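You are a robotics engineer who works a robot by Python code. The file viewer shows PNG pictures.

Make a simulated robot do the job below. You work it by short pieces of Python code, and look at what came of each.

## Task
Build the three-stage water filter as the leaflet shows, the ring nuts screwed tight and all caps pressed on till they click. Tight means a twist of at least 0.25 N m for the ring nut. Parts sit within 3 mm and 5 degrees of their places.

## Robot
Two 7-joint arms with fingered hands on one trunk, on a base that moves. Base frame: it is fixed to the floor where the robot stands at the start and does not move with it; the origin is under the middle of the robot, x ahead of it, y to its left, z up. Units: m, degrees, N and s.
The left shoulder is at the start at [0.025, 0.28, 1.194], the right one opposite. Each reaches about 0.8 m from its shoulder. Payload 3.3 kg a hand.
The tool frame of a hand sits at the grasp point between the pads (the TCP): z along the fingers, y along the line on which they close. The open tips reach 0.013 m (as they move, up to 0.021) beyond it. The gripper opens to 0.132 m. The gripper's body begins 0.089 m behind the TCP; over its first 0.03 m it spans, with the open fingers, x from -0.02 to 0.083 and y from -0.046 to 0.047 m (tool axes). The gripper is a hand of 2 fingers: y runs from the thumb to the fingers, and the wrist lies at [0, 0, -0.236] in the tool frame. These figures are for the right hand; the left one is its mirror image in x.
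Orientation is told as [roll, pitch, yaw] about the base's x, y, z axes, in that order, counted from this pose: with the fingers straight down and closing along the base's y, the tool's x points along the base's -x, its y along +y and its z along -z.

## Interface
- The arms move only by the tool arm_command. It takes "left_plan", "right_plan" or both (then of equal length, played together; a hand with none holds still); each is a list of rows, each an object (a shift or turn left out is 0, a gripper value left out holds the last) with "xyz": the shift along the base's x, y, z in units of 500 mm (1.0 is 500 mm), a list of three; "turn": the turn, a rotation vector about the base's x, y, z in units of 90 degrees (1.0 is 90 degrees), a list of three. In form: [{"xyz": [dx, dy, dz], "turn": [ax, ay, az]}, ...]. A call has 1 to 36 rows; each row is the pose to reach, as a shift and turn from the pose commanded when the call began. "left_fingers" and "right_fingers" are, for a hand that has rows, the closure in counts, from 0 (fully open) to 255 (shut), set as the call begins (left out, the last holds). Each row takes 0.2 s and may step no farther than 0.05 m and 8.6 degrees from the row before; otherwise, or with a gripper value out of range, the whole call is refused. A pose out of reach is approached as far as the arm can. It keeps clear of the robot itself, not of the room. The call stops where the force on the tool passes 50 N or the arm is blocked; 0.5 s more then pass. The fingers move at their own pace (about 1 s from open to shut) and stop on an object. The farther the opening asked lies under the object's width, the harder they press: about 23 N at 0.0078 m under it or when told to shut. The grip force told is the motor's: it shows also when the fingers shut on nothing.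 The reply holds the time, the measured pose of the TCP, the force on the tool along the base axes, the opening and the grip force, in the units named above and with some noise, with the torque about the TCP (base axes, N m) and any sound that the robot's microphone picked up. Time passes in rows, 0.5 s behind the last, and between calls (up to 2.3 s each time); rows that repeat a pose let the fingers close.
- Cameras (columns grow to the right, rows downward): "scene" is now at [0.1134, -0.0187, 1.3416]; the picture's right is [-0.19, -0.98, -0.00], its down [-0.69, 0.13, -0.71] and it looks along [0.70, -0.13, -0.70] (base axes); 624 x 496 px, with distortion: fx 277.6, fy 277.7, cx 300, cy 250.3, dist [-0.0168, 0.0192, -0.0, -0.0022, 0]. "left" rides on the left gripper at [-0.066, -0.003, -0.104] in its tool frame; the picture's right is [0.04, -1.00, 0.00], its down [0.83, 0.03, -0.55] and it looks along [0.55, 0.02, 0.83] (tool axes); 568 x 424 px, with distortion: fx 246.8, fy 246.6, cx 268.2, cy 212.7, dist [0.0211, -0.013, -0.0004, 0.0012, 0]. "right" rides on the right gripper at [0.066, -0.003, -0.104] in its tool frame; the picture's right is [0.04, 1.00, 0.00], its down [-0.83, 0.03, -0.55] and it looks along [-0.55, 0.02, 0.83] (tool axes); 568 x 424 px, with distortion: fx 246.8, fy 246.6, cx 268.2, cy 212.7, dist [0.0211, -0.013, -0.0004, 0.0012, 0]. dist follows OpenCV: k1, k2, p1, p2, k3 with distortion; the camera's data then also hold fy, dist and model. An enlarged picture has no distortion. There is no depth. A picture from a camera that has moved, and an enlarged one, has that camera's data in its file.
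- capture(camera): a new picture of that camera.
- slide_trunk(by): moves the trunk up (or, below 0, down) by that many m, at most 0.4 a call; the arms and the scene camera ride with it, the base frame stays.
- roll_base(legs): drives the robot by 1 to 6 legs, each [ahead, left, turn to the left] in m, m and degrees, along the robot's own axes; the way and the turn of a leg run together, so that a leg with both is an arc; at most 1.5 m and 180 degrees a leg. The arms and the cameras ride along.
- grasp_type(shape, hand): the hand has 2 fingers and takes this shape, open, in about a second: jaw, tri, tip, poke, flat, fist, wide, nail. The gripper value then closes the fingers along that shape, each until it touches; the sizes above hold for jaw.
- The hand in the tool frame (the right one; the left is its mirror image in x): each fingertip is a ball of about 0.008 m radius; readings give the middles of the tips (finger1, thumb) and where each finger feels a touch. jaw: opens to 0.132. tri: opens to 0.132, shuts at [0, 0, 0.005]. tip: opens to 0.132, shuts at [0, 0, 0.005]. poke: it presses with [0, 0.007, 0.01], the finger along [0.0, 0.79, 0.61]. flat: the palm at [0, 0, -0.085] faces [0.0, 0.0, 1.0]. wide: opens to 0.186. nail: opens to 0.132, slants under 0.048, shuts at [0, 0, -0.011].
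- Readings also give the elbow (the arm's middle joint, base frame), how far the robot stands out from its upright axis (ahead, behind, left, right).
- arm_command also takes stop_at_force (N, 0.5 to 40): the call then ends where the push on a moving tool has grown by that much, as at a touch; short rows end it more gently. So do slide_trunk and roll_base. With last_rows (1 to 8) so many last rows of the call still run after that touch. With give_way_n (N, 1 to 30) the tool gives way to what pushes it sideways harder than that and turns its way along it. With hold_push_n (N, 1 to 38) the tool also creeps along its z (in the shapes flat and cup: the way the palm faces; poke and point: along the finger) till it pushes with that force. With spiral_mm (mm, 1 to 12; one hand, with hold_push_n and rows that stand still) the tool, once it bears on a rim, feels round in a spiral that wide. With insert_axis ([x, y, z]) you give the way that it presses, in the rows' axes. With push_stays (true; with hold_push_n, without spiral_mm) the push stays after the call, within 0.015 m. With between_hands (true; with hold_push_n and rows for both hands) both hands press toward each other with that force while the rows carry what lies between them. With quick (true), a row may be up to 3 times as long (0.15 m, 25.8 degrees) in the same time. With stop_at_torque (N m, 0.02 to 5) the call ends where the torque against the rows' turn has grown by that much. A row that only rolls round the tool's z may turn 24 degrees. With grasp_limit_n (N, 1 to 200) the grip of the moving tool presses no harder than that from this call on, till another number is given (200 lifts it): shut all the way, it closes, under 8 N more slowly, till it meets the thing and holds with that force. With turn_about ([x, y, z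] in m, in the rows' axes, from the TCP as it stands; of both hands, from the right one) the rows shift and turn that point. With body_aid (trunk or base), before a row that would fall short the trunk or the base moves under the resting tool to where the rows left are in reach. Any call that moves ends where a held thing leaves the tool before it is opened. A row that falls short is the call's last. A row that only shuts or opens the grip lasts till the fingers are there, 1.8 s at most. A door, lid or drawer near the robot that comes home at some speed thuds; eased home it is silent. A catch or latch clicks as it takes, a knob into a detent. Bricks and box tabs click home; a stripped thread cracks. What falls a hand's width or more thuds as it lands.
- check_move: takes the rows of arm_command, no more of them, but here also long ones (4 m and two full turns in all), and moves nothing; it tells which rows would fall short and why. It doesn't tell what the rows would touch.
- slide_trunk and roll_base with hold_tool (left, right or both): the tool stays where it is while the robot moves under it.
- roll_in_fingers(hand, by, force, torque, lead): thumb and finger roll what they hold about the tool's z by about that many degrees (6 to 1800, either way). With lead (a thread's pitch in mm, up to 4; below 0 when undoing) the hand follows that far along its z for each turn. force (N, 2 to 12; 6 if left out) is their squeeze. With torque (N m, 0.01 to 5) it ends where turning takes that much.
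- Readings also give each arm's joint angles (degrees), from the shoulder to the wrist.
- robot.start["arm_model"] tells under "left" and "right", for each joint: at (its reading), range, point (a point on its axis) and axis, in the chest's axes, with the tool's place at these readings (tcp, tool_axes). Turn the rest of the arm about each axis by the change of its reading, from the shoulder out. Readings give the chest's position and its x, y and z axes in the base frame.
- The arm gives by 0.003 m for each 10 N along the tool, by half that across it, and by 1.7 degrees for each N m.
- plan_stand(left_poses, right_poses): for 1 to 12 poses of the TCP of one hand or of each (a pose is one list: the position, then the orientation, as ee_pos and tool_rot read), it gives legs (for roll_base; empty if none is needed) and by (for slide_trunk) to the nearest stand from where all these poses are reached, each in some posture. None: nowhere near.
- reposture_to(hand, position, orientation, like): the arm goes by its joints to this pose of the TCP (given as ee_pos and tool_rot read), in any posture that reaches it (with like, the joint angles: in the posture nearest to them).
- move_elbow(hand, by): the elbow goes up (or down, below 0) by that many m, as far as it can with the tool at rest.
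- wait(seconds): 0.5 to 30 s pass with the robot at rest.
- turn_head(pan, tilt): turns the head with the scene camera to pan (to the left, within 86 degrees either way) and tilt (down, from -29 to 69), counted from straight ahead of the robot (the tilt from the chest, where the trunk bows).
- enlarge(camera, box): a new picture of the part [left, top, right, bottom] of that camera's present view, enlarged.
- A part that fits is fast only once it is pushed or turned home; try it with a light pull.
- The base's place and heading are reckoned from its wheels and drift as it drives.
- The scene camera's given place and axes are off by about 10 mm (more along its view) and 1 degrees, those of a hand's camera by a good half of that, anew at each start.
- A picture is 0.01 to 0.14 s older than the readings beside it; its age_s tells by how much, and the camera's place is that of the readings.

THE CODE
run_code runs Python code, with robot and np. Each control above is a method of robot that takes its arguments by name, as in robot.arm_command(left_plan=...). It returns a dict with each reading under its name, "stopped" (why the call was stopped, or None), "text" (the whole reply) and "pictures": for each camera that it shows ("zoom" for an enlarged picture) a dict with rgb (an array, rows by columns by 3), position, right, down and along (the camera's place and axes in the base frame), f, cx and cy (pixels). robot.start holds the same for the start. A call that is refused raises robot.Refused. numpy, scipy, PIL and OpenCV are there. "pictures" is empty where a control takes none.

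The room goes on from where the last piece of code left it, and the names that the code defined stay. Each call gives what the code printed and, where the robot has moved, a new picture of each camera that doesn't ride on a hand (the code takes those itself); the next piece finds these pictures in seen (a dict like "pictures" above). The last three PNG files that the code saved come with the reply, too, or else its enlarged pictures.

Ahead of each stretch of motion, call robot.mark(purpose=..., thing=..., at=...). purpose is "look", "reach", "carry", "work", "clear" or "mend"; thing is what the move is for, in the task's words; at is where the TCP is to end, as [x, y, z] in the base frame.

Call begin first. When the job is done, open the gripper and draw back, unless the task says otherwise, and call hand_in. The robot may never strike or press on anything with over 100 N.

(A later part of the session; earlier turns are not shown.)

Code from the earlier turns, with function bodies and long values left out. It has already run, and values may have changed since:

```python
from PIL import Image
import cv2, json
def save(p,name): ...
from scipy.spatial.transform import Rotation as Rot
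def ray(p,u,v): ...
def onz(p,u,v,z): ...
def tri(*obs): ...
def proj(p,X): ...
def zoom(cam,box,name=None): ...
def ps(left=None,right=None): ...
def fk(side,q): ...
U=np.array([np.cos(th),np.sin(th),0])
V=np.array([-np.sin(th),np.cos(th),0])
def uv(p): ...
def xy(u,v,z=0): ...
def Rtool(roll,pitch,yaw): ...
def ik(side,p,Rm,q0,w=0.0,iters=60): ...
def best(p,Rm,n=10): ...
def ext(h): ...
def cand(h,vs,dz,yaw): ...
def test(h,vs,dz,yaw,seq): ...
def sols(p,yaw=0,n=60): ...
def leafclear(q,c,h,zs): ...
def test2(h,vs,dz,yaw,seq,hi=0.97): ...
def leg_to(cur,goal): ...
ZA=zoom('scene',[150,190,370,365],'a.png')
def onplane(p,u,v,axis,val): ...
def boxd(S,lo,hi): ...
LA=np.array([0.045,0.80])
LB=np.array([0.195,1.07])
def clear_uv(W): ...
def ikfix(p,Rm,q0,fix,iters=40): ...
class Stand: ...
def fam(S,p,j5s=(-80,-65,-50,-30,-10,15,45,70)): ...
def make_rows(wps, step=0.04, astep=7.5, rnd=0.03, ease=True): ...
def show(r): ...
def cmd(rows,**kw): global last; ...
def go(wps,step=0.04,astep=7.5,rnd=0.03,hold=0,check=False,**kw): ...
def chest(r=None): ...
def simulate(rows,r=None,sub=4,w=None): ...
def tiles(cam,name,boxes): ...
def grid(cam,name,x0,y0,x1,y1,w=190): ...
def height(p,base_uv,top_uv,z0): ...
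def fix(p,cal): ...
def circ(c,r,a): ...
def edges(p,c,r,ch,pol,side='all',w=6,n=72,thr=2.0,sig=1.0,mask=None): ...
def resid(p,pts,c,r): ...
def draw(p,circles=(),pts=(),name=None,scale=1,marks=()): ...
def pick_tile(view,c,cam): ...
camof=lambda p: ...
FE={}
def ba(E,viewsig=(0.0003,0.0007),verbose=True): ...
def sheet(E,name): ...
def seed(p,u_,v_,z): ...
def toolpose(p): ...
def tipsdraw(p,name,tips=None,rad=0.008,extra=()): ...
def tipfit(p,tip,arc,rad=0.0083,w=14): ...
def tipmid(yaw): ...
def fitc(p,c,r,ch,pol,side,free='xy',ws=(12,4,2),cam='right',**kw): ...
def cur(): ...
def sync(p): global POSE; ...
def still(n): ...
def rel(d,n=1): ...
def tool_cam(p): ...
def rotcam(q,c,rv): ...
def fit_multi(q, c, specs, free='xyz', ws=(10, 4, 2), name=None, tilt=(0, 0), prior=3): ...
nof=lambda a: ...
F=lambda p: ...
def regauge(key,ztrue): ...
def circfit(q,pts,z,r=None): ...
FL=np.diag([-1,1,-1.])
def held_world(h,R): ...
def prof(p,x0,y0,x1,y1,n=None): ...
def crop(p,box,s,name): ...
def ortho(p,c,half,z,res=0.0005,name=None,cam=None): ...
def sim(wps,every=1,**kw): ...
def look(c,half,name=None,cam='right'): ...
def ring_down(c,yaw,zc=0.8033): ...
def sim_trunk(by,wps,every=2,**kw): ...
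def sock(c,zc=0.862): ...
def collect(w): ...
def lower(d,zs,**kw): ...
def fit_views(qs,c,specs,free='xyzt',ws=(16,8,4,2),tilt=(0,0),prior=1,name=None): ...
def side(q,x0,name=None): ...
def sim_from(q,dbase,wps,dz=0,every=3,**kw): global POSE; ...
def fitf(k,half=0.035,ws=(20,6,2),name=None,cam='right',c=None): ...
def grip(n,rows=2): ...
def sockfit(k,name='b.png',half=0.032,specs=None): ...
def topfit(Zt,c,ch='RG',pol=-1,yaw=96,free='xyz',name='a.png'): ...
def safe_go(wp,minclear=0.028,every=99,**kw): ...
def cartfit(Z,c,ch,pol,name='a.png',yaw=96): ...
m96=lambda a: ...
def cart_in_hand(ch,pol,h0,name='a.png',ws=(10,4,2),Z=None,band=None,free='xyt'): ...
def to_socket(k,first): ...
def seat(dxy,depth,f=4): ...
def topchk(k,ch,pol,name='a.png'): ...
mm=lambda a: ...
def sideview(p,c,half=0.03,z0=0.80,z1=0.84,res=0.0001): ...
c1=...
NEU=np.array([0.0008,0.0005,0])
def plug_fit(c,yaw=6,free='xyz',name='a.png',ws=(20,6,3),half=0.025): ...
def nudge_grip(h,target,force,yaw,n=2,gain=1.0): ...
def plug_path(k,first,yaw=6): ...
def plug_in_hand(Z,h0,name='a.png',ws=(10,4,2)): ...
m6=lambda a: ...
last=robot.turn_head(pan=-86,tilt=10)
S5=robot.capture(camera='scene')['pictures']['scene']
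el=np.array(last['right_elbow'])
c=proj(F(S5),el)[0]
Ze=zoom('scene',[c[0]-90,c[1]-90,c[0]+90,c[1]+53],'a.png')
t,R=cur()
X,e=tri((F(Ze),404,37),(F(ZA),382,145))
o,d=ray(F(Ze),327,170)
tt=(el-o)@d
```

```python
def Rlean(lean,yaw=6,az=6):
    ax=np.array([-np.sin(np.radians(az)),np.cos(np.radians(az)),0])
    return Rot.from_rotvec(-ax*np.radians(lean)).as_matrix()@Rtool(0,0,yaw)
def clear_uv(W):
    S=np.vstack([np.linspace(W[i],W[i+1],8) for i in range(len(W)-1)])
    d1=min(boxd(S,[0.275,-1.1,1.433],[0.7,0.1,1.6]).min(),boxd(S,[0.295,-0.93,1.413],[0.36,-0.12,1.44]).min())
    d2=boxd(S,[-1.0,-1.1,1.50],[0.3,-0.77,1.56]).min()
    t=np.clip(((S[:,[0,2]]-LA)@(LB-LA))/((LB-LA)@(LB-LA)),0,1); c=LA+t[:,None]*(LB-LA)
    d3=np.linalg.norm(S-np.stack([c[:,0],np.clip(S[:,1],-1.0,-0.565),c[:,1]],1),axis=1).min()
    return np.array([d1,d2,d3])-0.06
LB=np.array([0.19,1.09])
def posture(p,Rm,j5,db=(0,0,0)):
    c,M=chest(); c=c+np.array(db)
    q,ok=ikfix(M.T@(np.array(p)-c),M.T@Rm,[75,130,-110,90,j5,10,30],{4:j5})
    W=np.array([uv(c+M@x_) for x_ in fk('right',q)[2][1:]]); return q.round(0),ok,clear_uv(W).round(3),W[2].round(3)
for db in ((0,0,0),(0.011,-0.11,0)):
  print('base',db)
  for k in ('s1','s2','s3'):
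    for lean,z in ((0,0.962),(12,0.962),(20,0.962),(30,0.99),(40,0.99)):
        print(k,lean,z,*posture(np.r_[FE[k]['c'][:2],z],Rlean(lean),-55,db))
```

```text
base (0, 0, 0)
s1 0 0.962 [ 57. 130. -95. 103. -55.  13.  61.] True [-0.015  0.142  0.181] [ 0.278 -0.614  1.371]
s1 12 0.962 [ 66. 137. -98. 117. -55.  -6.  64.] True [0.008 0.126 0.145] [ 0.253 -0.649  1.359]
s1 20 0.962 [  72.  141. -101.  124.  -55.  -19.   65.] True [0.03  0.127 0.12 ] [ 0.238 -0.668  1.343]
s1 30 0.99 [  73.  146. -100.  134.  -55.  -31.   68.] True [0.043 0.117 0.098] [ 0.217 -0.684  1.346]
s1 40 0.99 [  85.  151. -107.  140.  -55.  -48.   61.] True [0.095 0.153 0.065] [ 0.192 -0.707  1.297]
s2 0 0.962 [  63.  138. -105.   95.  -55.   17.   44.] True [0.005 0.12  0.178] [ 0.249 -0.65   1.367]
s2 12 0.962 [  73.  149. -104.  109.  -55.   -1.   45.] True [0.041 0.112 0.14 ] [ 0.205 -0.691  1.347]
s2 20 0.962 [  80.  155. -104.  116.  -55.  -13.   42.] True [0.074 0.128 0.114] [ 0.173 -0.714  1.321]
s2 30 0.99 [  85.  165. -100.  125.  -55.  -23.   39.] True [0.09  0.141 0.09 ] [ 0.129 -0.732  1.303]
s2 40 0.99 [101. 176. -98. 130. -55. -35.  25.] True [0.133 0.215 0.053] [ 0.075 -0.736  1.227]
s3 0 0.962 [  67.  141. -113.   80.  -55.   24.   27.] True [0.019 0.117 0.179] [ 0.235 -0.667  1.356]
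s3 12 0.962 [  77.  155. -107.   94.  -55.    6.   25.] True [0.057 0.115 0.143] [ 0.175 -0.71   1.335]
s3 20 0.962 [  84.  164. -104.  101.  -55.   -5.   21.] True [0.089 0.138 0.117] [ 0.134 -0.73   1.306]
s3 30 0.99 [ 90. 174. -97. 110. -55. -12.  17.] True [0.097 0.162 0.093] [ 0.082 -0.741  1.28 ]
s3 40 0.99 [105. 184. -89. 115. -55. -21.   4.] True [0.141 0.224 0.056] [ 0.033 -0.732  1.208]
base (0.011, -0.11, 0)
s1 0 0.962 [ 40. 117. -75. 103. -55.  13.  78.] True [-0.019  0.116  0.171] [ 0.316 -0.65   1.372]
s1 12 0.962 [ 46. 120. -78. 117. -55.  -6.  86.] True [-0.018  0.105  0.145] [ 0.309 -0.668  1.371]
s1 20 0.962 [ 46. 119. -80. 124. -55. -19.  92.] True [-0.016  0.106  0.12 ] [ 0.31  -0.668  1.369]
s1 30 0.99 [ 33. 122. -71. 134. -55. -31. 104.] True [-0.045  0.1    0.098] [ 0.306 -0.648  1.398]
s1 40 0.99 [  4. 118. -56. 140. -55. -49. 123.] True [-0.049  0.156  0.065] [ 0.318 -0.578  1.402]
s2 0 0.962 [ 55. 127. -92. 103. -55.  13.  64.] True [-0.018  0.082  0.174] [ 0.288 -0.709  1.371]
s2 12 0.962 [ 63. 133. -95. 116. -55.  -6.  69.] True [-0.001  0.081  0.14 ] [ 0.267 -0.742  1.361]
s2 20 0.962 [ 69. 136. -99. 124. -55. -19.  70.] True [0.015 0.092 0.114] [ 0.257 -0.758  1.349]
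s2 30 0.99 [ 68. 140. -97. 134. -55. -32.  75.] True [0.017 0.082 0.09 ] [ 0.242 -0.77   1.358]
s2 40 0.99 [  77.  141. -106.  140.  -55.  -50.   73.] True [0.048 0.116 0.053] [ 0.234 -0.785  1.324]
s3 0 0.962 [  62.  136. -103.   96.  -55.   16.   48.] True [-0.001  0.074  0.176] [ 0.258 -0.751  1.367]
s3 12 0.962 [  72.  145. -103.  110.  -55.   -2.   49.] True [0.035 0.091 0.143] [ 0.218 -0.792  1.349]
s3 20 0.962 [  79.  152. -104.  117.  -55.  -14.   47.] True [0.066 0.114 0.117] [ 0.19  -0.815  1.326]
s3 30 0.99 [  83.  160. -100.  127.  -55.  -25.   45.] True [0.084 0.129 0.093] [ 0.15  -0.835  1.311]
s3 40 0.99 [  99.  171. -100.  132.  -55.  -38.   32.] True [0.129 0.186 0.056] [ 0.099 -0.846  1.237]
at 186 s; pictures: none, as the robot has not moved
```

```python
for du in (-0.04,-0.07,-0.10):
  for dv in (0,-0.05):
   for dz in (0,-0.04):
    db=du*U+dv*V+np.array([0,0,dz]); out=[]
    for k in ('s1','s2','s3'):
        for z in (0.965,1.005):
            q,ok,cl,el_=posture(np.r_[FE[k]['c'][:2],z],Rlean(0),-55,db); out.append(f"{k}/{z}: c{cl[0]:.3f} j2 {q[1]:.0f} u{el_[0]:.2f} z{el_[2]:.3f}"+('' if ok else ' X'))
    q,ok,cl,el_=posture(np.r_[FE['s3']['c'][:2],0.868],Rlean(0),-50,db)
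    print(du,dv,dz,' | '.join(out),'|| s3 low j4',q[3],ok)
```

```text
-0.04 0 0 s1/0.965: c0.002 j2 125 u0.25 z1.366 | s1/1.005: c-0.019 j2 129 u0.24 z1.397 | s2/0.965: c0.016 j2 131 u0.23 z1.360 | s2/1.005: c-0.009 j2 134 u0.23 z1.390 | s3/0.965: c0.031 j2 132 u0.23 z1.344 | s3/1.005: c0.004 j2 135 u0.22 z1.373 || s3 low j4 53.0 True
-0.04 0 -0.04 s1/0.965: c0.015 j2 129 u0.24 z1.357 | s1/1.005: c-0.006 j2 133 u0.23 z1.386 | s2/0.965: c0.027 j2 134 u0.23 z1.350 | s2/1.005: c0.003 j2 137 u0.22 z1.379 | s3/0.965: c0.042 j2 135 u0.22 z1.333 | s3/1.005: c0.016 j2 137 u0.22 z1.360 || s3 low j4 61.0 True
-0.04 -0.05 0 s1/0.965: c-0.007 j2 120 u0.27 z1.367 | s1/1.005: c-0.027 j2 125 u0.26 z1.398 | s2/0.965: c0.009 j2 128 u0.25 z1.364 | s2/1.005: c-0.014 j2 131 u0.24 z1.395 | s3/0.965: c0.022 j2 132 u0.23 z1.354 | s3/1.005: c-0.004 j2 135 u0.22 z1.384 || s3 low j4 65.0 True
-0.04 -0.05 -0.04 s1/0.965: c0.006 j2 125 u0.26 z1.358 | s1/1.005: c-0.011 j2 130 u0.24 z1.387 | s2/0.965: c0.020 j2 131 u0.24 z1.355 | s2/1.005: c-0.002 j2 135 u0.23 z1.383 | s3/0.965: c0.033 j2 135 u0.22 z1.344 | s3/1.005: c0.008 j2 137 u0.21 z1.372 || s3 low j4 71.0 True
-0.07 0 0 s1/0.965: c0.017 j2 120 u0.24 z1.358 | s1/1.005: c-0.007 j2 124 u0.23 z1.389 | s2/0.965: c0.029 j2 125 u0.22 z1.349 | s2/1.005: c0.003 j2 128 u0.22 z1.379 | s3/0.965: c0.048 j2 124 u0.22 z1.325 | s3/1.005: c0.020 j2 126 u0.22 z1.354 || s3 low j4 34.0 True
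-0.07 0 -0.04 s1/0.965: c0.028 j2 124 u0.23 z1.349 | s1/1.005: c0.005 j2 128 u0.22 z1.377 | s2/0.965: c0.040 j2 128 u0.22 z1.339 | s2/1.005: c0.015 j2 131 u0.21 z1.366 | s3/0.965: c0.058 j2 126 u0.22 z1.314 | s3/1.005: c0.032 j2 128 u0.21 z1.340 || s3 low j4 45.0 True
-0.07 -0.05 0 s1/0.965: c0.011 j2 116 u0.25 z1.359 | s1/1.005: c-0.010 j2 121 u0.24 z1.390 | s2/0.965: c0.021 j2 122 u0.23 z1.354 | s2/1.005: c-0.003 j2 126 u0.22 z1.385 | s3/0.965: c0.036 j2 125 u0.22 z1.341 | s3/1.005: c0.008 j2 128 u0.22 z1.370 || s3 low j4 50.0 True
-0.07 -0.05 -0.04 s1/0.965: c0.023 j2 121 u0.24 z1.350 | s1/1.005: c0.002 j2 126 u0.23 z1.378 | s2/0.965: c0.033 j2 126 u0.22 z1.345 | s2/1.005: c0.009 j2 130 u0.21 z1.373 | s3/0.965: c0.047 j2 128 u0.22 z1.330 | s3/1.005: c0.020 j2 130 u0.21 z1.357 || s3 low j4 58.0 True
-0.1 0 0 s1/0.965: c0.033 j2 114 u0.22 z1.346 | s1/1.005: c0.007 j2 119 u0.21 z1.376 | s2/0.965: c0.046 j2 117 u0.21 z1.333 | s2/1.005: c0.018 j2 120 u0.21 z1.362 | s3/0.965: c0.089 j2 110 u0.22 z1.276 | s3/1.005: c0.052 j2 114 u0.22 z1.314 || s3 low j4 17.0 False
-0.1 0 -0.04 s1/0.965: c0.044 j2 119 u0.21 z1.336 | s1/1.005: c0.020 j2 123 u0.20 z1.363 | s2/0.965: c0.055 j2 120 u0.21 z1.322 | s2/1.005: c0.030 j2 123 u0.20 z1.348 | s3/0.965: c0.091 j2 114 u0.22 z1.274 | s3/1.005: c0.064 j2 116 u0.21 z1.299 || s3 low j4 20.0 False
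-0.1 -0.05 0 s1/0.965: c0.029 j2 111 u0.23 z1.348 | s1/1.005: c0.004 j2 116 u0.22 z1.378 | s2/0.965: c0.038 j2 115 u0.22 z1.341 | s2/1.005: c0.011 j2 119 u0.21 z1.370 | s3/0.965: c0.056 j2 115 u0.21 z1.318 | s3/1.005: c0.027 j2 119 u0.21 z1.348 || s3 low j4 24.0 True
-0.1 -0.05 -0.04 s1/0.965: c0.040 j2 116 u0.22 z1.338 | s1/1.005: c0.017 j2 121 u0.21 z1.365 | s2/0.965: c0.048 j2 119 u0.21 z1.330 | s2/1.005: c0.024 j2 123 u0.20 z1.357 | s3/0.965: c0.066 j2 119 u0.21 z1.308 | s3/1.005: c0.040 j2 121 u0.20 z1.333 || s3 low j4 39.0 True
at 186 s; pictures: none, as the robot has not moved
```

```python
robot.mark(purpose='reach',thing='second yellow plug',at=[0.581,-0.0125,0.834])
r=safe_go([([0.925,-0.548,0.948],6),([0.922,-0.47,0.915],6),([0.90,-0.33,0.905],6),([0.82,-0.18,0.905],6),([0.73,-0.08,0.925],6)],rnd=0.025,minclear=0.02)
last=robot.turn_head(pan=-45,tilt=58)
d=-0.08*U-0.02*V; hd=np.radians(last['robot x, y, heading'][2])
last=robot.roll_base(legs=[[float(d[0]*np.cos(hd)+d[1]*np.sin(hd)),float(-d[0]*np.sin(hd)+d[1]*np.cos(hd)),0]])
last=robot.slide_trunk(by=-0.04); show(last); print(last['robot x, y, heading'],last['chest position'])
save(robot.capture(camera='right')['pictures']['right'],'b.png')
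for k in ('nutA','nutB','nutC'):
    try:
        x,e,n=fitf(k,0.05,cam='scene'); print(k,x,(x-FE[k]['c'])*1000,e,n)
    except Exception as ex: print(k,ex)
x,e,n=fitf('nutB',0.04,name='a.png'); print('hand nutB',x,(x-FE['nutB']['c'])*1000,e,n)
```

```text
rows 16 min clear [0.023 0.136 0.149] err 0.0 end q [  91.   78. -104.   97.  -77.   -1.  102.]
t 189.5 pos [ 0.7316 -0.0802  0.9269] rot [-0.2, 0.2, 6.2] F [-0.3, -0.7, -0.1] T [0.02, -0.01, -0.01] gap 0.0256 gf 0.1
   q [81.2, 78.9, -91.1, 96.3, -80.2, -2.9, 101.5] elbow uv [ 0.337 -0.389  1.272] stopped None
   > right joints allow a turn about the tool's z of: [70.0, -270.0]
t 193.8 pos [ 0.6553 -0.1084  0.8869] rot [-0.3, 0.3, 6.1] F [-0.1, 0.3, 0.5] T [-0.03, 0.0, 0.02] gap 0.0256 gf 0.0
   q [68.6, 78.7, -75.7, 95.5, -83.0, -4.9, 100.2] elbow uv [ 0.258 -0.414  1.224] stopped None
[0.1294, -0.4121, 90.7] [0.1314, -0.4057, 1.2473]
nutA [ 0.7647 -0.1206  0.8279] [ 0.5578 -0.1385  0.    ] 0.2805742488417686 45
nutB [ 0.6633 -0.0412  0.8279] [1.4046 0.4446 0.    ] 0.1507803479120407 71
nutC [ 0.5388 -0.1847  0.8279] [0.6197 0.8817 0.    ] 0.22223906080279576 72
hand nutB [ 0.6627 -0.0423  0.8279] [ 0.8707 -0.7109  0.    ] 0.3577751218902733 55
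at 194 s; pictures: scene, b.png, a.png
```

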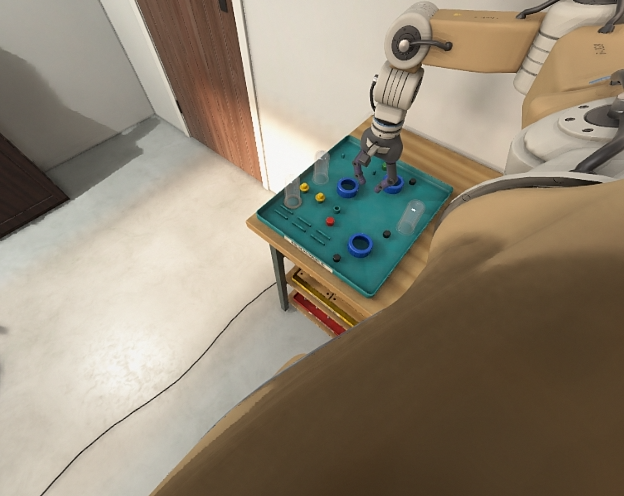

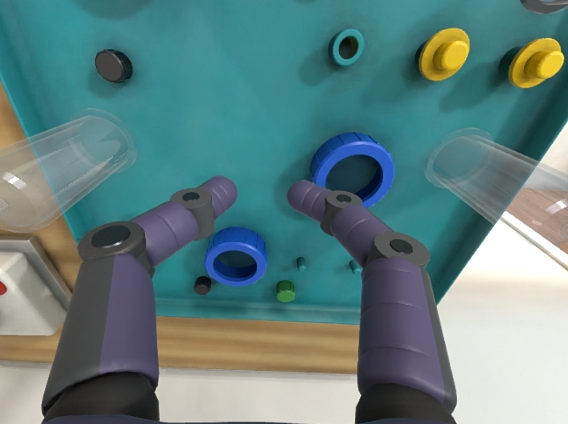

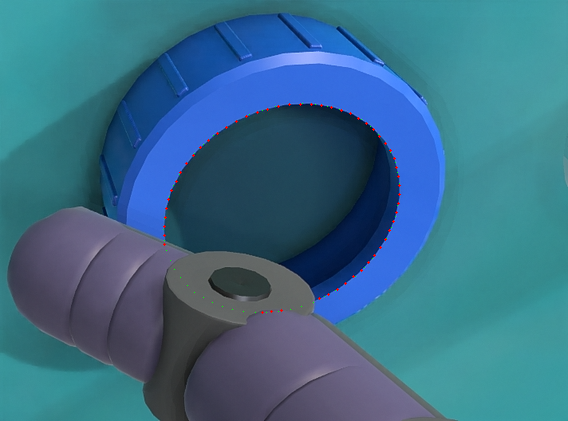

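```python
B3h=look([0.675,-0.23,0.85],0.055); B2h=look([0.635,0.036,0.85],0.055)
B3s=look([0.675,-0.23,0.85],0.055,cam='scene'); B2s=look([0.635,0.036,0.85],0.055,cam='scene'); B1s=look([0.51,0.04,0.85],0.055,cam='scene')
def enh(p):
    im=p['rgb'].astype(float); lo,hi=np.percentile(im,[2,98]); return cv2.resize((np.clip((im-lo)/(hi-lo),0,1)*255).astype(np.uint8),(624,480))
Image.fromarray(np.vstack([np.hstack([enh(B3h),enh(B2h)]),np.hstack([enh(B3s),enh(B2s)])])).save('a.png'); save(B1s,'b.png')
```

```text
at 194 s; pictures: a.png, b.png
```

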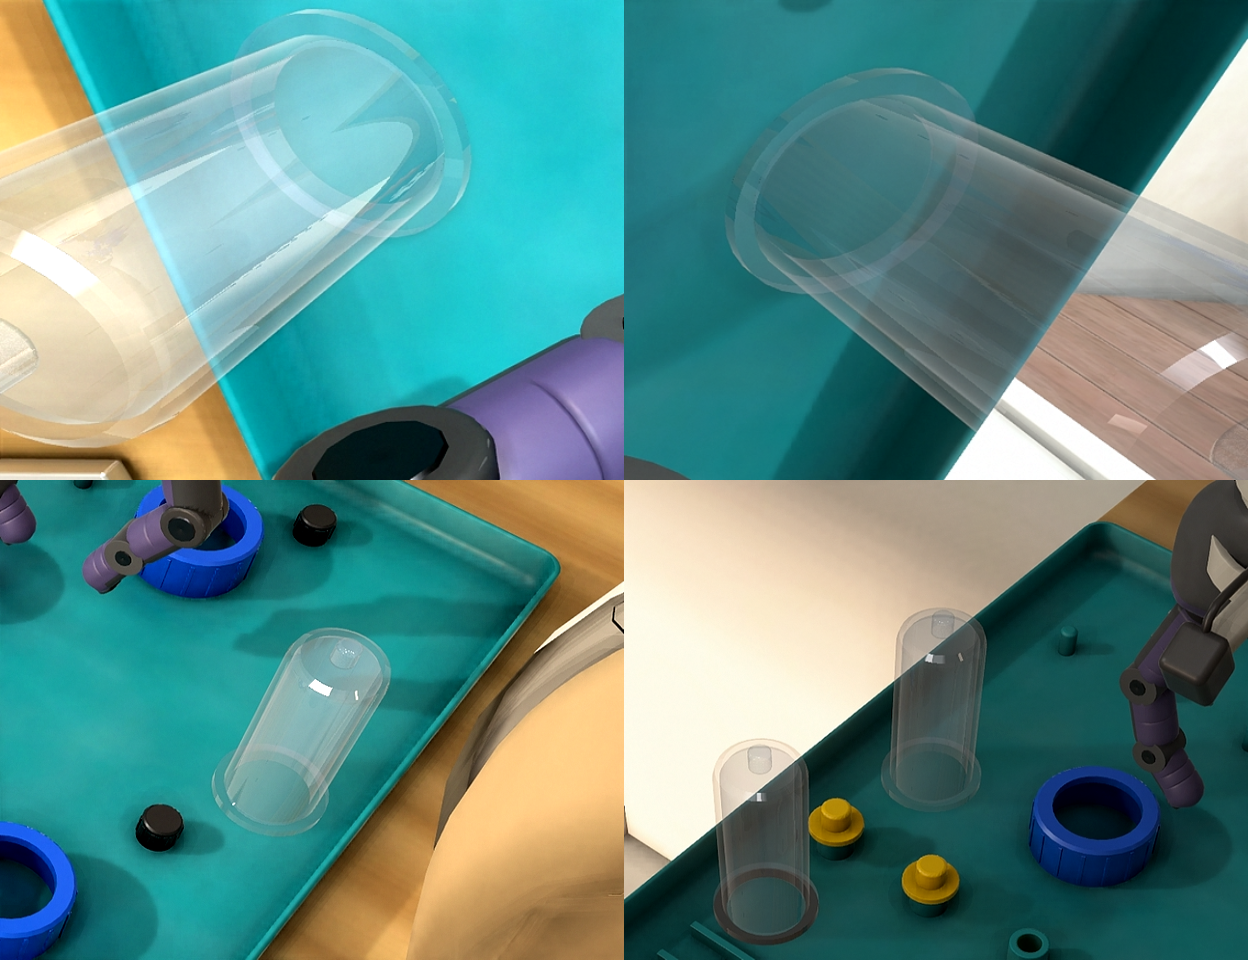

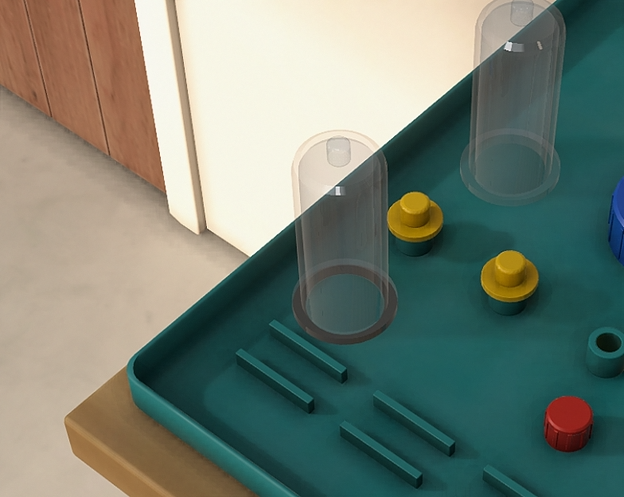

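```python
def E2(p,u_,v_,ox=0,oy=0):
    H,W=p['rgb'].shape[:2]; return ((u_-ox)*W/624,(v_-oy)*H/480)
f3=[E2(B3h,*a) for a in ((310,9),(380,25),(440,80),(471,150),(450,213),(405,236),(250,35))]
f2=[E2(B2h,*a,624) for a in ((725,215),(760,130),(830,80),(895,67),(960,85),(750,275))]
print(circfit(F(B3h),f3,0.8055),circfit(F(B2h),f2,0.8055))
print(circfit(F(B1s),[(292,302),(345,343),(398,305),(310,333),(380,335)],0.8055))
print(circfit(F(B2s),[E2(B2s,*a,624,480) for a in ((881,772),(930,811),(982,775),(895,798),(968,799))],0.8055))
print(circfit(F(B3s),[E2(B3s,*a,0,480) for a in ((211,790),(270,836),(329,795),(228,822),(312,824))],0.8055))
def hgt(p,xy_,uv_):
    o,d=ray(F(p),*uv_); tt=((np.array(xy_)-o[:2])@d[:2])/(d[:2]@d[:2]); return o+tt*d
b1=circfit(F(B1s),[(292,302),(345,343),(398,305),(310,333),(380,335)],0.8055)[0]
print('nipple top',hgt(B1s,b1[:2],(338,144)),'nipple base',hgt(B1s,b1[:2],(339,160)))
b3=circfit(F(B3h),f3,0.8055)[0]; print(hgt(B3s,b3[:2],E2(B3s,346,648,0,480)),hgt(B3s,b3[:2],E2(B3s,341,662,0,480)))
```

```text
(array([ 0.6696, -0.2306,  0.0247]), np.float64(0.00033897896625622106)) (array([0.642 , 0.0407, 0.0248]), np.float64(0.0007642170682691761))
(array([0.5265, 0.0371, 0.0244]), np.float64(0.0006608775529305493))
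(array([0.6427, 0.0421, 0.0244]), np.float64(0.0005328687365043251))
(array([ 0.6698, -0.23  ,  0.0254]), np.float64(0.0013882014743637969))
nipple top [0.5259 0.0376 0.9023] nipple base [0.5261 0.0375 0.8935]
[ 0.6694 -0.2295  0.9013] [ 0.6696 -0.2305  0.8934]
at 194 s; pictures: none, as the robot has not moved
```

```python
BOWL={'b1':np.array([0.5265,0.037]),'b2':np.array([0.6422,0.041]),'b3':np.array([0.6696,-0.2305])}
for fe in FE.values(): fe['c']=fe['c']+[0.0006,0,0]
c=c1+[0.0003,-0.0005,0]; T=c-Rtool(0,0,6)@FL@NEU
robot.mark(purpose='reach',thing='second yellow plug',at=[T[0],T[1],0.834])
r=safe_go([([0.592,-0.07,0.88],6),([T[0],T[1],0.862],6),([T[0],T[1],0.85],6)],rnd=0.02,hold=1,step=0.035)
x,h=plug_fit(c)
q=tool_cam(robot.capture(camera='right')['pictures']['right'])
def atx(q,u_,v_,x0):
    o,d=ray(q,u_,v_); return o+d*(x0-o[0])/d[0]
for nm,px in (('gap56 L centre',(72,242)),('L outer',(40,250)),('R centre',(423,254)),('R outer',(451,258)),('distal L',(165,200)),('distal R',(368,203))):
    print(nm,[atx(q,*px,x0)[1:] for x0 in (-0.010,-0.013)])
```

```text
rows 6 min clear [0.117 0.336 0.151] err 0.0 end q [  86.   55. -104.   80.  -71.    0.  109.]
t 195.7 pos [ 0.5794 -0.0136  0.8517] rot [-0.1, -0.1, 6.2] F [0.1, 0.1, -0.4] T [-0.01, 0.02, -0.03] gap 0.0256 gf 0.1
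   q [82.8, 55.6, -98.4, 79.0, -74.4, -1.8, 107.7] elbow uv [ 0.214 -0.302  1.217] stopped None
   > right joints allow a turn about the tool's z of: [70.0, -290.0]
plug [ 0.5827 -0.0131  0.8198] 0.2 52 in tool [ 0.0012 -0.0013 -0.0303]
gap56 L centre [array([-0.0585,  0.0476]), array([-0.0552,  0.051 ])]
L outer [array([-0.0652,  0.0516]), array([-0.0615,  0.0547])]
R centre [array([0.0514, 0.0479]), array([0.0485, 0.0513])]
R outer [array([0.0595, 0.0494]), array([0.0561, 0.0526])]
distal L [array([-0.0393,  0.0209]), array([-0.0371,  0.0257])]
distal R [array([0.0443, 0.0174]), array([0.0417, 0.0224])]
at 196 s; pictures: scene, a.png
```

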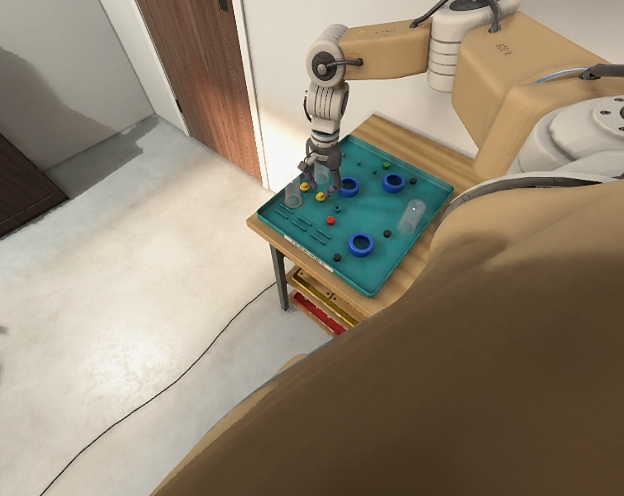

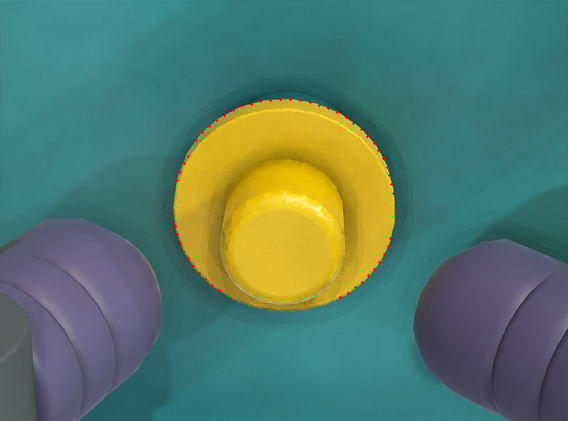

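```python
x,h=plug_fit(np.array([0.5827,-0.0131,0.820]))
t,R=cur(); print(t)
d=Rtool(0,0,6)@FL@(h-np.array([0.001,0.0003,-0.0138]))
print(d)
robot.mark(purpose="reach",thing="second yellow plug",at=(t+d).tolist())
lower(d[:2],[0.008,-d[2]-0.003,-d[2]])
x,h=plug_fit(x)
print(cur()[0])
```

```text
plug [ 0.5827 -0.0131  0.8199] 0.26 52 in tool [ 0.0012 -0.0014 -0.0303]
[ 0.5813 -0.0118  0.8501]
[ 0.0004 -0.0016 -0.0165]
t 196.5 pos [ 0.5809 -0.0153  0.8352] rot [-0.1, -0.1, 6.0] F [0.2, -0.2, 0.1] T [0.0, 0.0, -0.02] gap 0.0256 gf 0.1
   q [80.4, 55.3, -98.7, 77.8, -71.9, -2.4, 106.8] elbow uv [ 0.211 -0.302  1.206] stopped None
   > right joints allow a turn about the tool's z of: [70.0, -290.0]
plug [ 0.5824 -0.0122  0.8195] 0.14 47 in tool [ 0.      0.0015 -0.0136]
[ 0.5825 -0.0137  0.833 ]
at 197 s; pictures: scene, a.png
```

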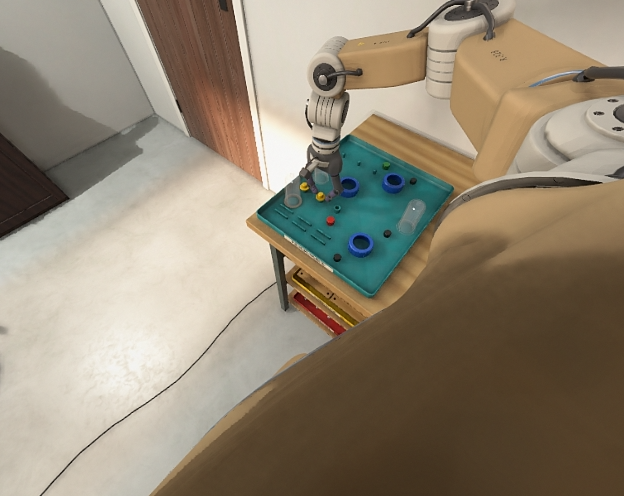

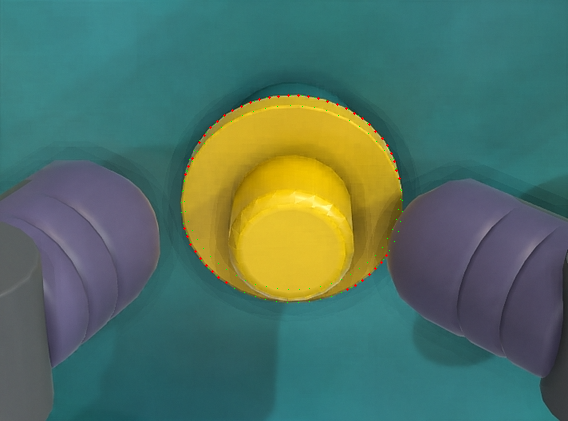

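```python
nudge_grip(h,[0.001,0.0003,-0.0131],3,6)
print(last['right_fingertips'])
x,h=plug_fit(x)
print(cur()[0])
first=[(cur()[0]+[0,0,0.028],6),([0.70,-0.09,0.868],6)]
def plug_path(k,first,yaw=6):
    s=FE[k]['c']; T=s-Rtool(0,0,yaw)@FL@h
    wp=first+[([0.81,-0.185,0.882],yaw)]
    if k!='s1': wp+=[([0.902,-0.345,0.905],yaw)]
    wp+=[([s[0]+0.045,s[1]+0.035,0.925],yaw),([s[0]+0.033,s[1]+0.008,0.966],yaw),([T[0],T[1],0.965],yaw)]
    return wp
print({k:FE[k]['c'].round(4) for k in ['s1','s2','s3']})
o=sim(plug_path('s2',first))
```

```text
t 197.4 pos [ 0.5807 -0.0132  0.8344] rot [0.1, 0.0, 6.2] F [0.5, 1.2, 2.9] T [0.06, 0.03, 0.04] gap 0.0058 gf 3.2
   q [80.4, 55.1, -98.6, 77.8, -71.8, -2.5, 107.0] elbow uv [ 0.213 -0.302  1.21 ] stopped None
   > right_touch: [[-0.0021, 0.0127, 0.0134], [-0.0015, -0.0092, 0.0091]]
   > right joints allow a turn about the tool's z of: [70.0, -290.0]
[[0.0005, 0.014, 0.0062], [-0.0002, -0.0141, 0.0062]]
plug [ 0.5823 -0.0137  0.821 ] 0.18 32 in tool [ 0.0019  0.0001 -0.0145]
[ 0.5804 -0.0139  0.8354]
{'s1': array([ 0.8581, -0.3827,  0.8608]), 's2': array([ 0.8708, -0.4695,  0.8608]), 's3': array([ 0.8832, -0.5574,  0.8608])}
0 [ 83.  57. -98.  80. -75.  -2. 108.] 0.0 [0.151 0.338 0.184] [ 0.215 -0.306  1.218]
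1 [ 84.  63. -98.  82. -76.  -1. 104.] 0.0 [0.141 0.338 0.174] [ 0.23  -0.333  1.223]
2 [ 84.  68. -99.  82. -75.  -1.  99.] 0.0 [0.134 0.338 0.163] [ 0.242 -0.358  1.226]
3 [ 85.  73. -99.  81. -74.   0.  93.] 0.0 [0.13  0.338 0.153] [ 0.25  -0.381  1.229]
4 [  85.   78. -100.   79.  -74.    1.   86.] 0.0 [0.126 0.338 0.143] [ 0.256 -0.403  1.231]
5 [  85.   82. -100.   77.  -74.    3.   80.] 0.0 [0.123 0.338 0.134] [ 0.26  -0.425  1.234]
6 [  86.   86. -100.   74.  -75.    4.   73.] 0.0 [0.12  0.336 0.127] [ 0.262 -0.444  1.236]
7 [  86.   89. -101.   69.  -75.    5.   65.] 0.0 [0.119 0.333 0.122] [ 0.263 -0.458  1.237]
8 [  86.   92. -101.   65.  -76.    7.   58.] 0.0 [0.117 0.329 0.116] [ 0.263 -0.476  1.239]
9 [  86.   96. -100.   62.  -77.    7.   52.] 0.0 [0.116 0.319 0.11 ] [ 0.261 -0.494  1.24 ]
10 [ 84.  98. -99.  57. -77.   9.  44.] 0.0 [0.114 0.308 0.107] [ 0.26  -0.507  1.242]
11 [ 81.  99. -98.  50. -77.  13.  36.] 0.0 [0.112 0.303 0.107] [ 0.259 -0.512  1.244]
12 [ 78.  99. -99.  40. -77.  18.  28.] 0.0 [0.112 0.304 0.108] [ 0.259 -0.511  1.245]
13 [  74.  100. -100.   34.  -77.   23.   21.] 0.0 [0.11  0.298 0.108] [ 0.258 -0.517  1.247]
14 [  70.  101. -103.   30.  -75.   31.   16.] 0.0 [0.107 0.291 0.109] [ 0.257 -0.523  1.25 ]
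15 [ 63. 107. -98.  34. -76.  33.  15.] 0.0 [0.088 0.262 0.119] [ 0.251 -0.546  1.269]
16 [ 64. 120. -92.  55. -76.  25.  22.] 0.0 [0.064 0.205 0.139] [ 0.225 -0.598  1.298]
17 [ 67. 124. -91.  63. -77.  21.  25.] 0.0 [0.064 0.19  0.142] [ 0.213 -0.619  1.301]
18 min clear [0.064 0.19  0.107] every row is in reach
at 197 s; pictures: scene, a.png
```

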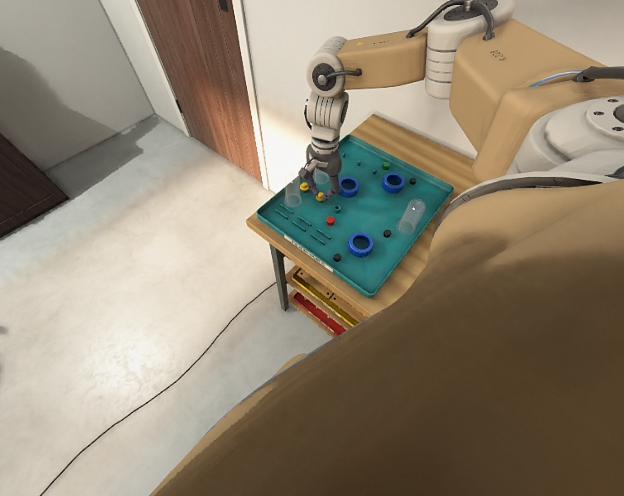

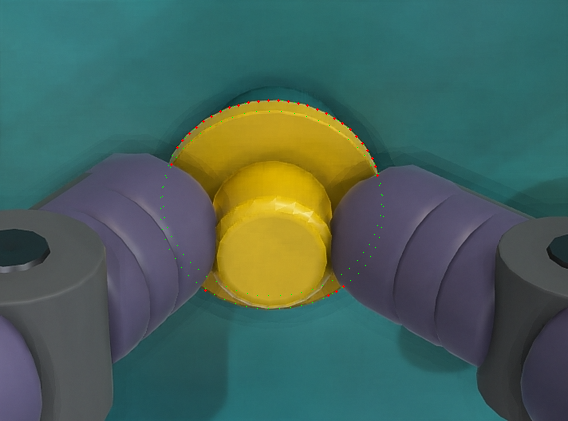

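```python
s=FE['s2']['c']
robot.mark(purpose="carry",thing="second yellow plug into the black cartridge",at=[s[0],s[1],0.944])
lower([0,0],[-0.005,-0.014,-0.026])
x,h=plug_fit(x+[0,0,0.026],free='xyz')
print(last['right_fingertips'],last['right_finger_force'])
if abs(h[0]-0.0015)<0.002 and abs(h[2]+0.0143)<0.003:
    safe_go(plug_path('s2',[([0.625,-0.042,0.873],6),([0.72,-0.10,0.874],6)]))
    Z=look(cur()[0]+[0,0,-0.025],0.03,'b.png')
```

```text
t 198.5 pos [ 0.5813 -0.014   0.8593] rot [0.0, 0.0, 6.2] F [-0.1, 0.1, -0.7] T [-0.02, 0.03, 0.0] gap 0.0073 gf 3.2
   q [83.5, 56.5, -97.2, 80.3, -76.0, -2.0, 108.0] elbow uv [ 0.215 -0.304  1.22 ] stopped None
   > right_touch: [[-0.0009, 0.0125, 0.0119], [-0.0009, -0.008, 0.0076]]
   > right joints allow a turn about the tool's z of: [60.0, -290.0]
plug [ 0.5839 -0.0142  0.8445] 0.37 32 in tool [ 0.0023  0.0008 -0.0149]
[[-0.0006, 0.0152, 0.0065], [-0.0001, -0.0124, 0.0051]] 3.2
rows 18 min clear [0.063 0.189 0.108] err 0.0 end q [ 67. 125. -91.  63. -77.  21.  25.]
t 199.5 pos [ 0.6295 -0.0438  0.8719] rot [-0.2, -0.2, 6.0] F [-0.6, 0.3, -1.1] T [0.01, -0.01, -0.01] gap 0.0001 gf 3.3
   q [89.2, 65.3, -103.0, 83.7, -75.5, 0.6, 102.8] elbow uv [ 0.236 -0.344  1.232] stopped stopped in row 4 (right hand): the held thing left the tool; the commanded pose is now the measured one
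   > right joints allow a turn about the tool's z of: [70.0, -280.0]
   > stopped in row 4 (right hand): the held thing left the tool; the commanded pose is now the measured one
at 200 s; pictures: scene, a.png, b.png
```

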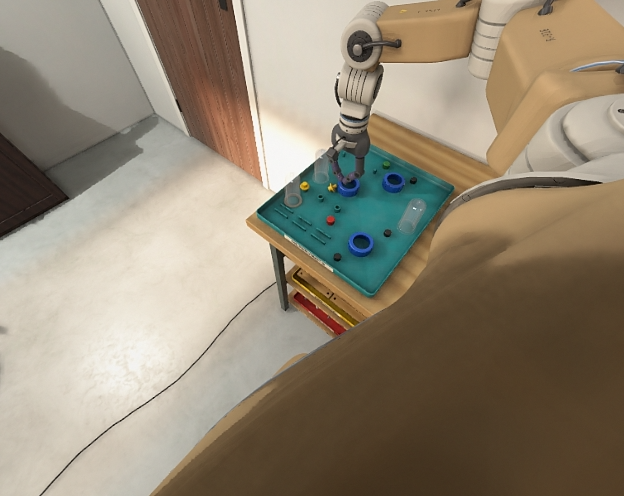

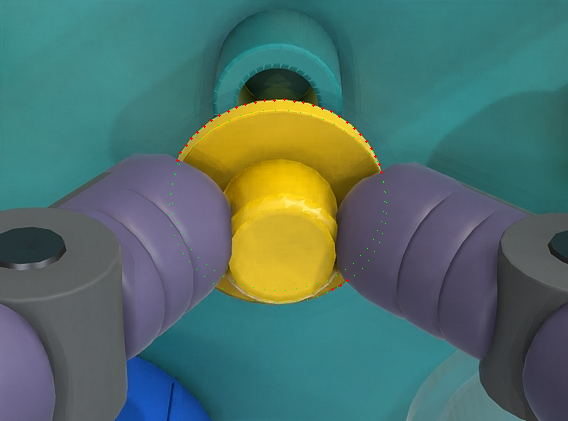

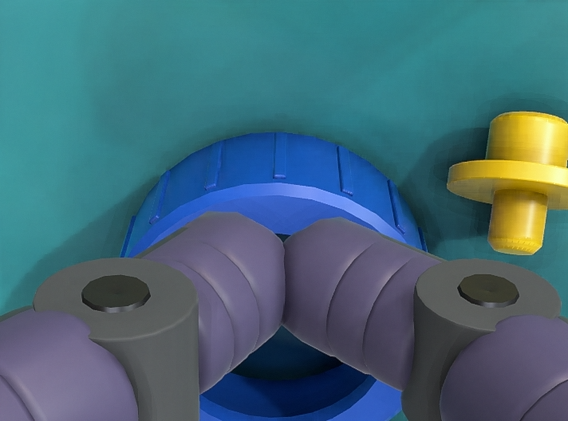

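```python
p=robot.capture(camera='right')['pictures']['right']; save(p,'a.png'); sync(p); print(cur()[0])
xc=onz(F(Z),515,180,0.815); print(xc)
Z1=look(xc,0.025,'b.png')
S1=look(xc,0.05,'c.png',cam='scene')
```

```text
[ 0.6299 -0.0444  0.871 ]
[ 0.6331 -0.0033  0.815 ]
at 201 s; pictures: a.png, b.png, c.png
```

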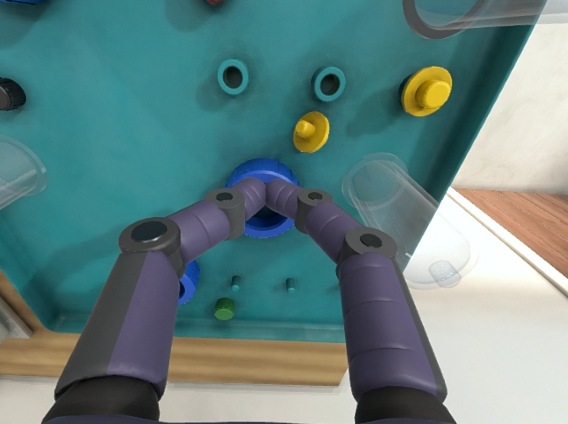

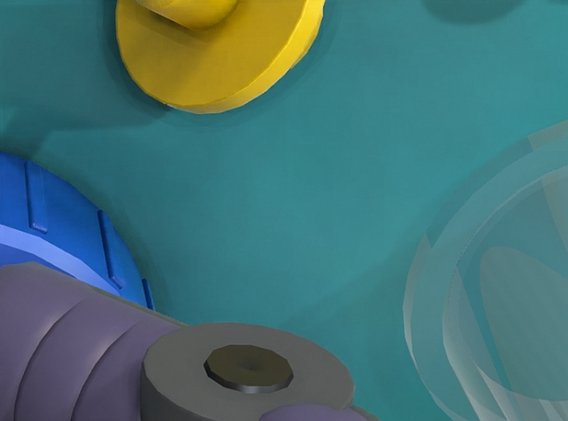

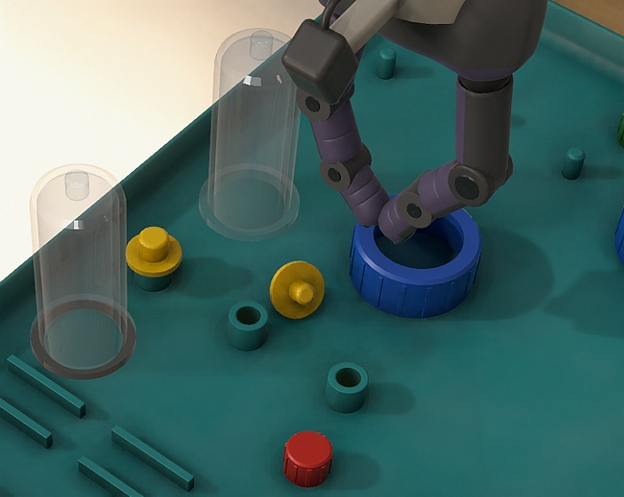

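```python
p=robot.capture(camera='right')['pictures']['right']; save(p,'a.png'); sync(p); print(cur()[0])
def yellow(p,box=None):
    im=p['rgb'].astype(int); m=((im[...,0]-im[...,2]>70)&(im[...,1]-im[...,2]>55)&(im[...,2]<70)).astype(np.uint8)
    n,l,st,ce=cv2.connectedComponentsWithStats(m); return [(ce[i].round(1),st[i,4]) for i in range(1,n) if st[i,4]>100]
ys=yellow(p); print(ys)
cands=[onz(F(p),*c,0.815) for c,a in ys]; print(cands)
xc=min(cands,key=lambda c:np.linalg.norm(c[:2]-[0.605,-0.02]))
Z1=look(xc,0.022,'b.png')
S1=look(xc,0.04,'c.png',cam='scene')
```

```text
[ 0.6299 -0.0444  0.871 ]
[(array([426.,  91.]), np.int32(1707)), (array([310.5, 131.9]), np.int32(1031))]
[array([0.5757, 0.044 , 0.815 ]), array([ 0.6087, -0.0173,  0.815 ])]
at 201 s; pictures: a.png, b.png, c.png
```

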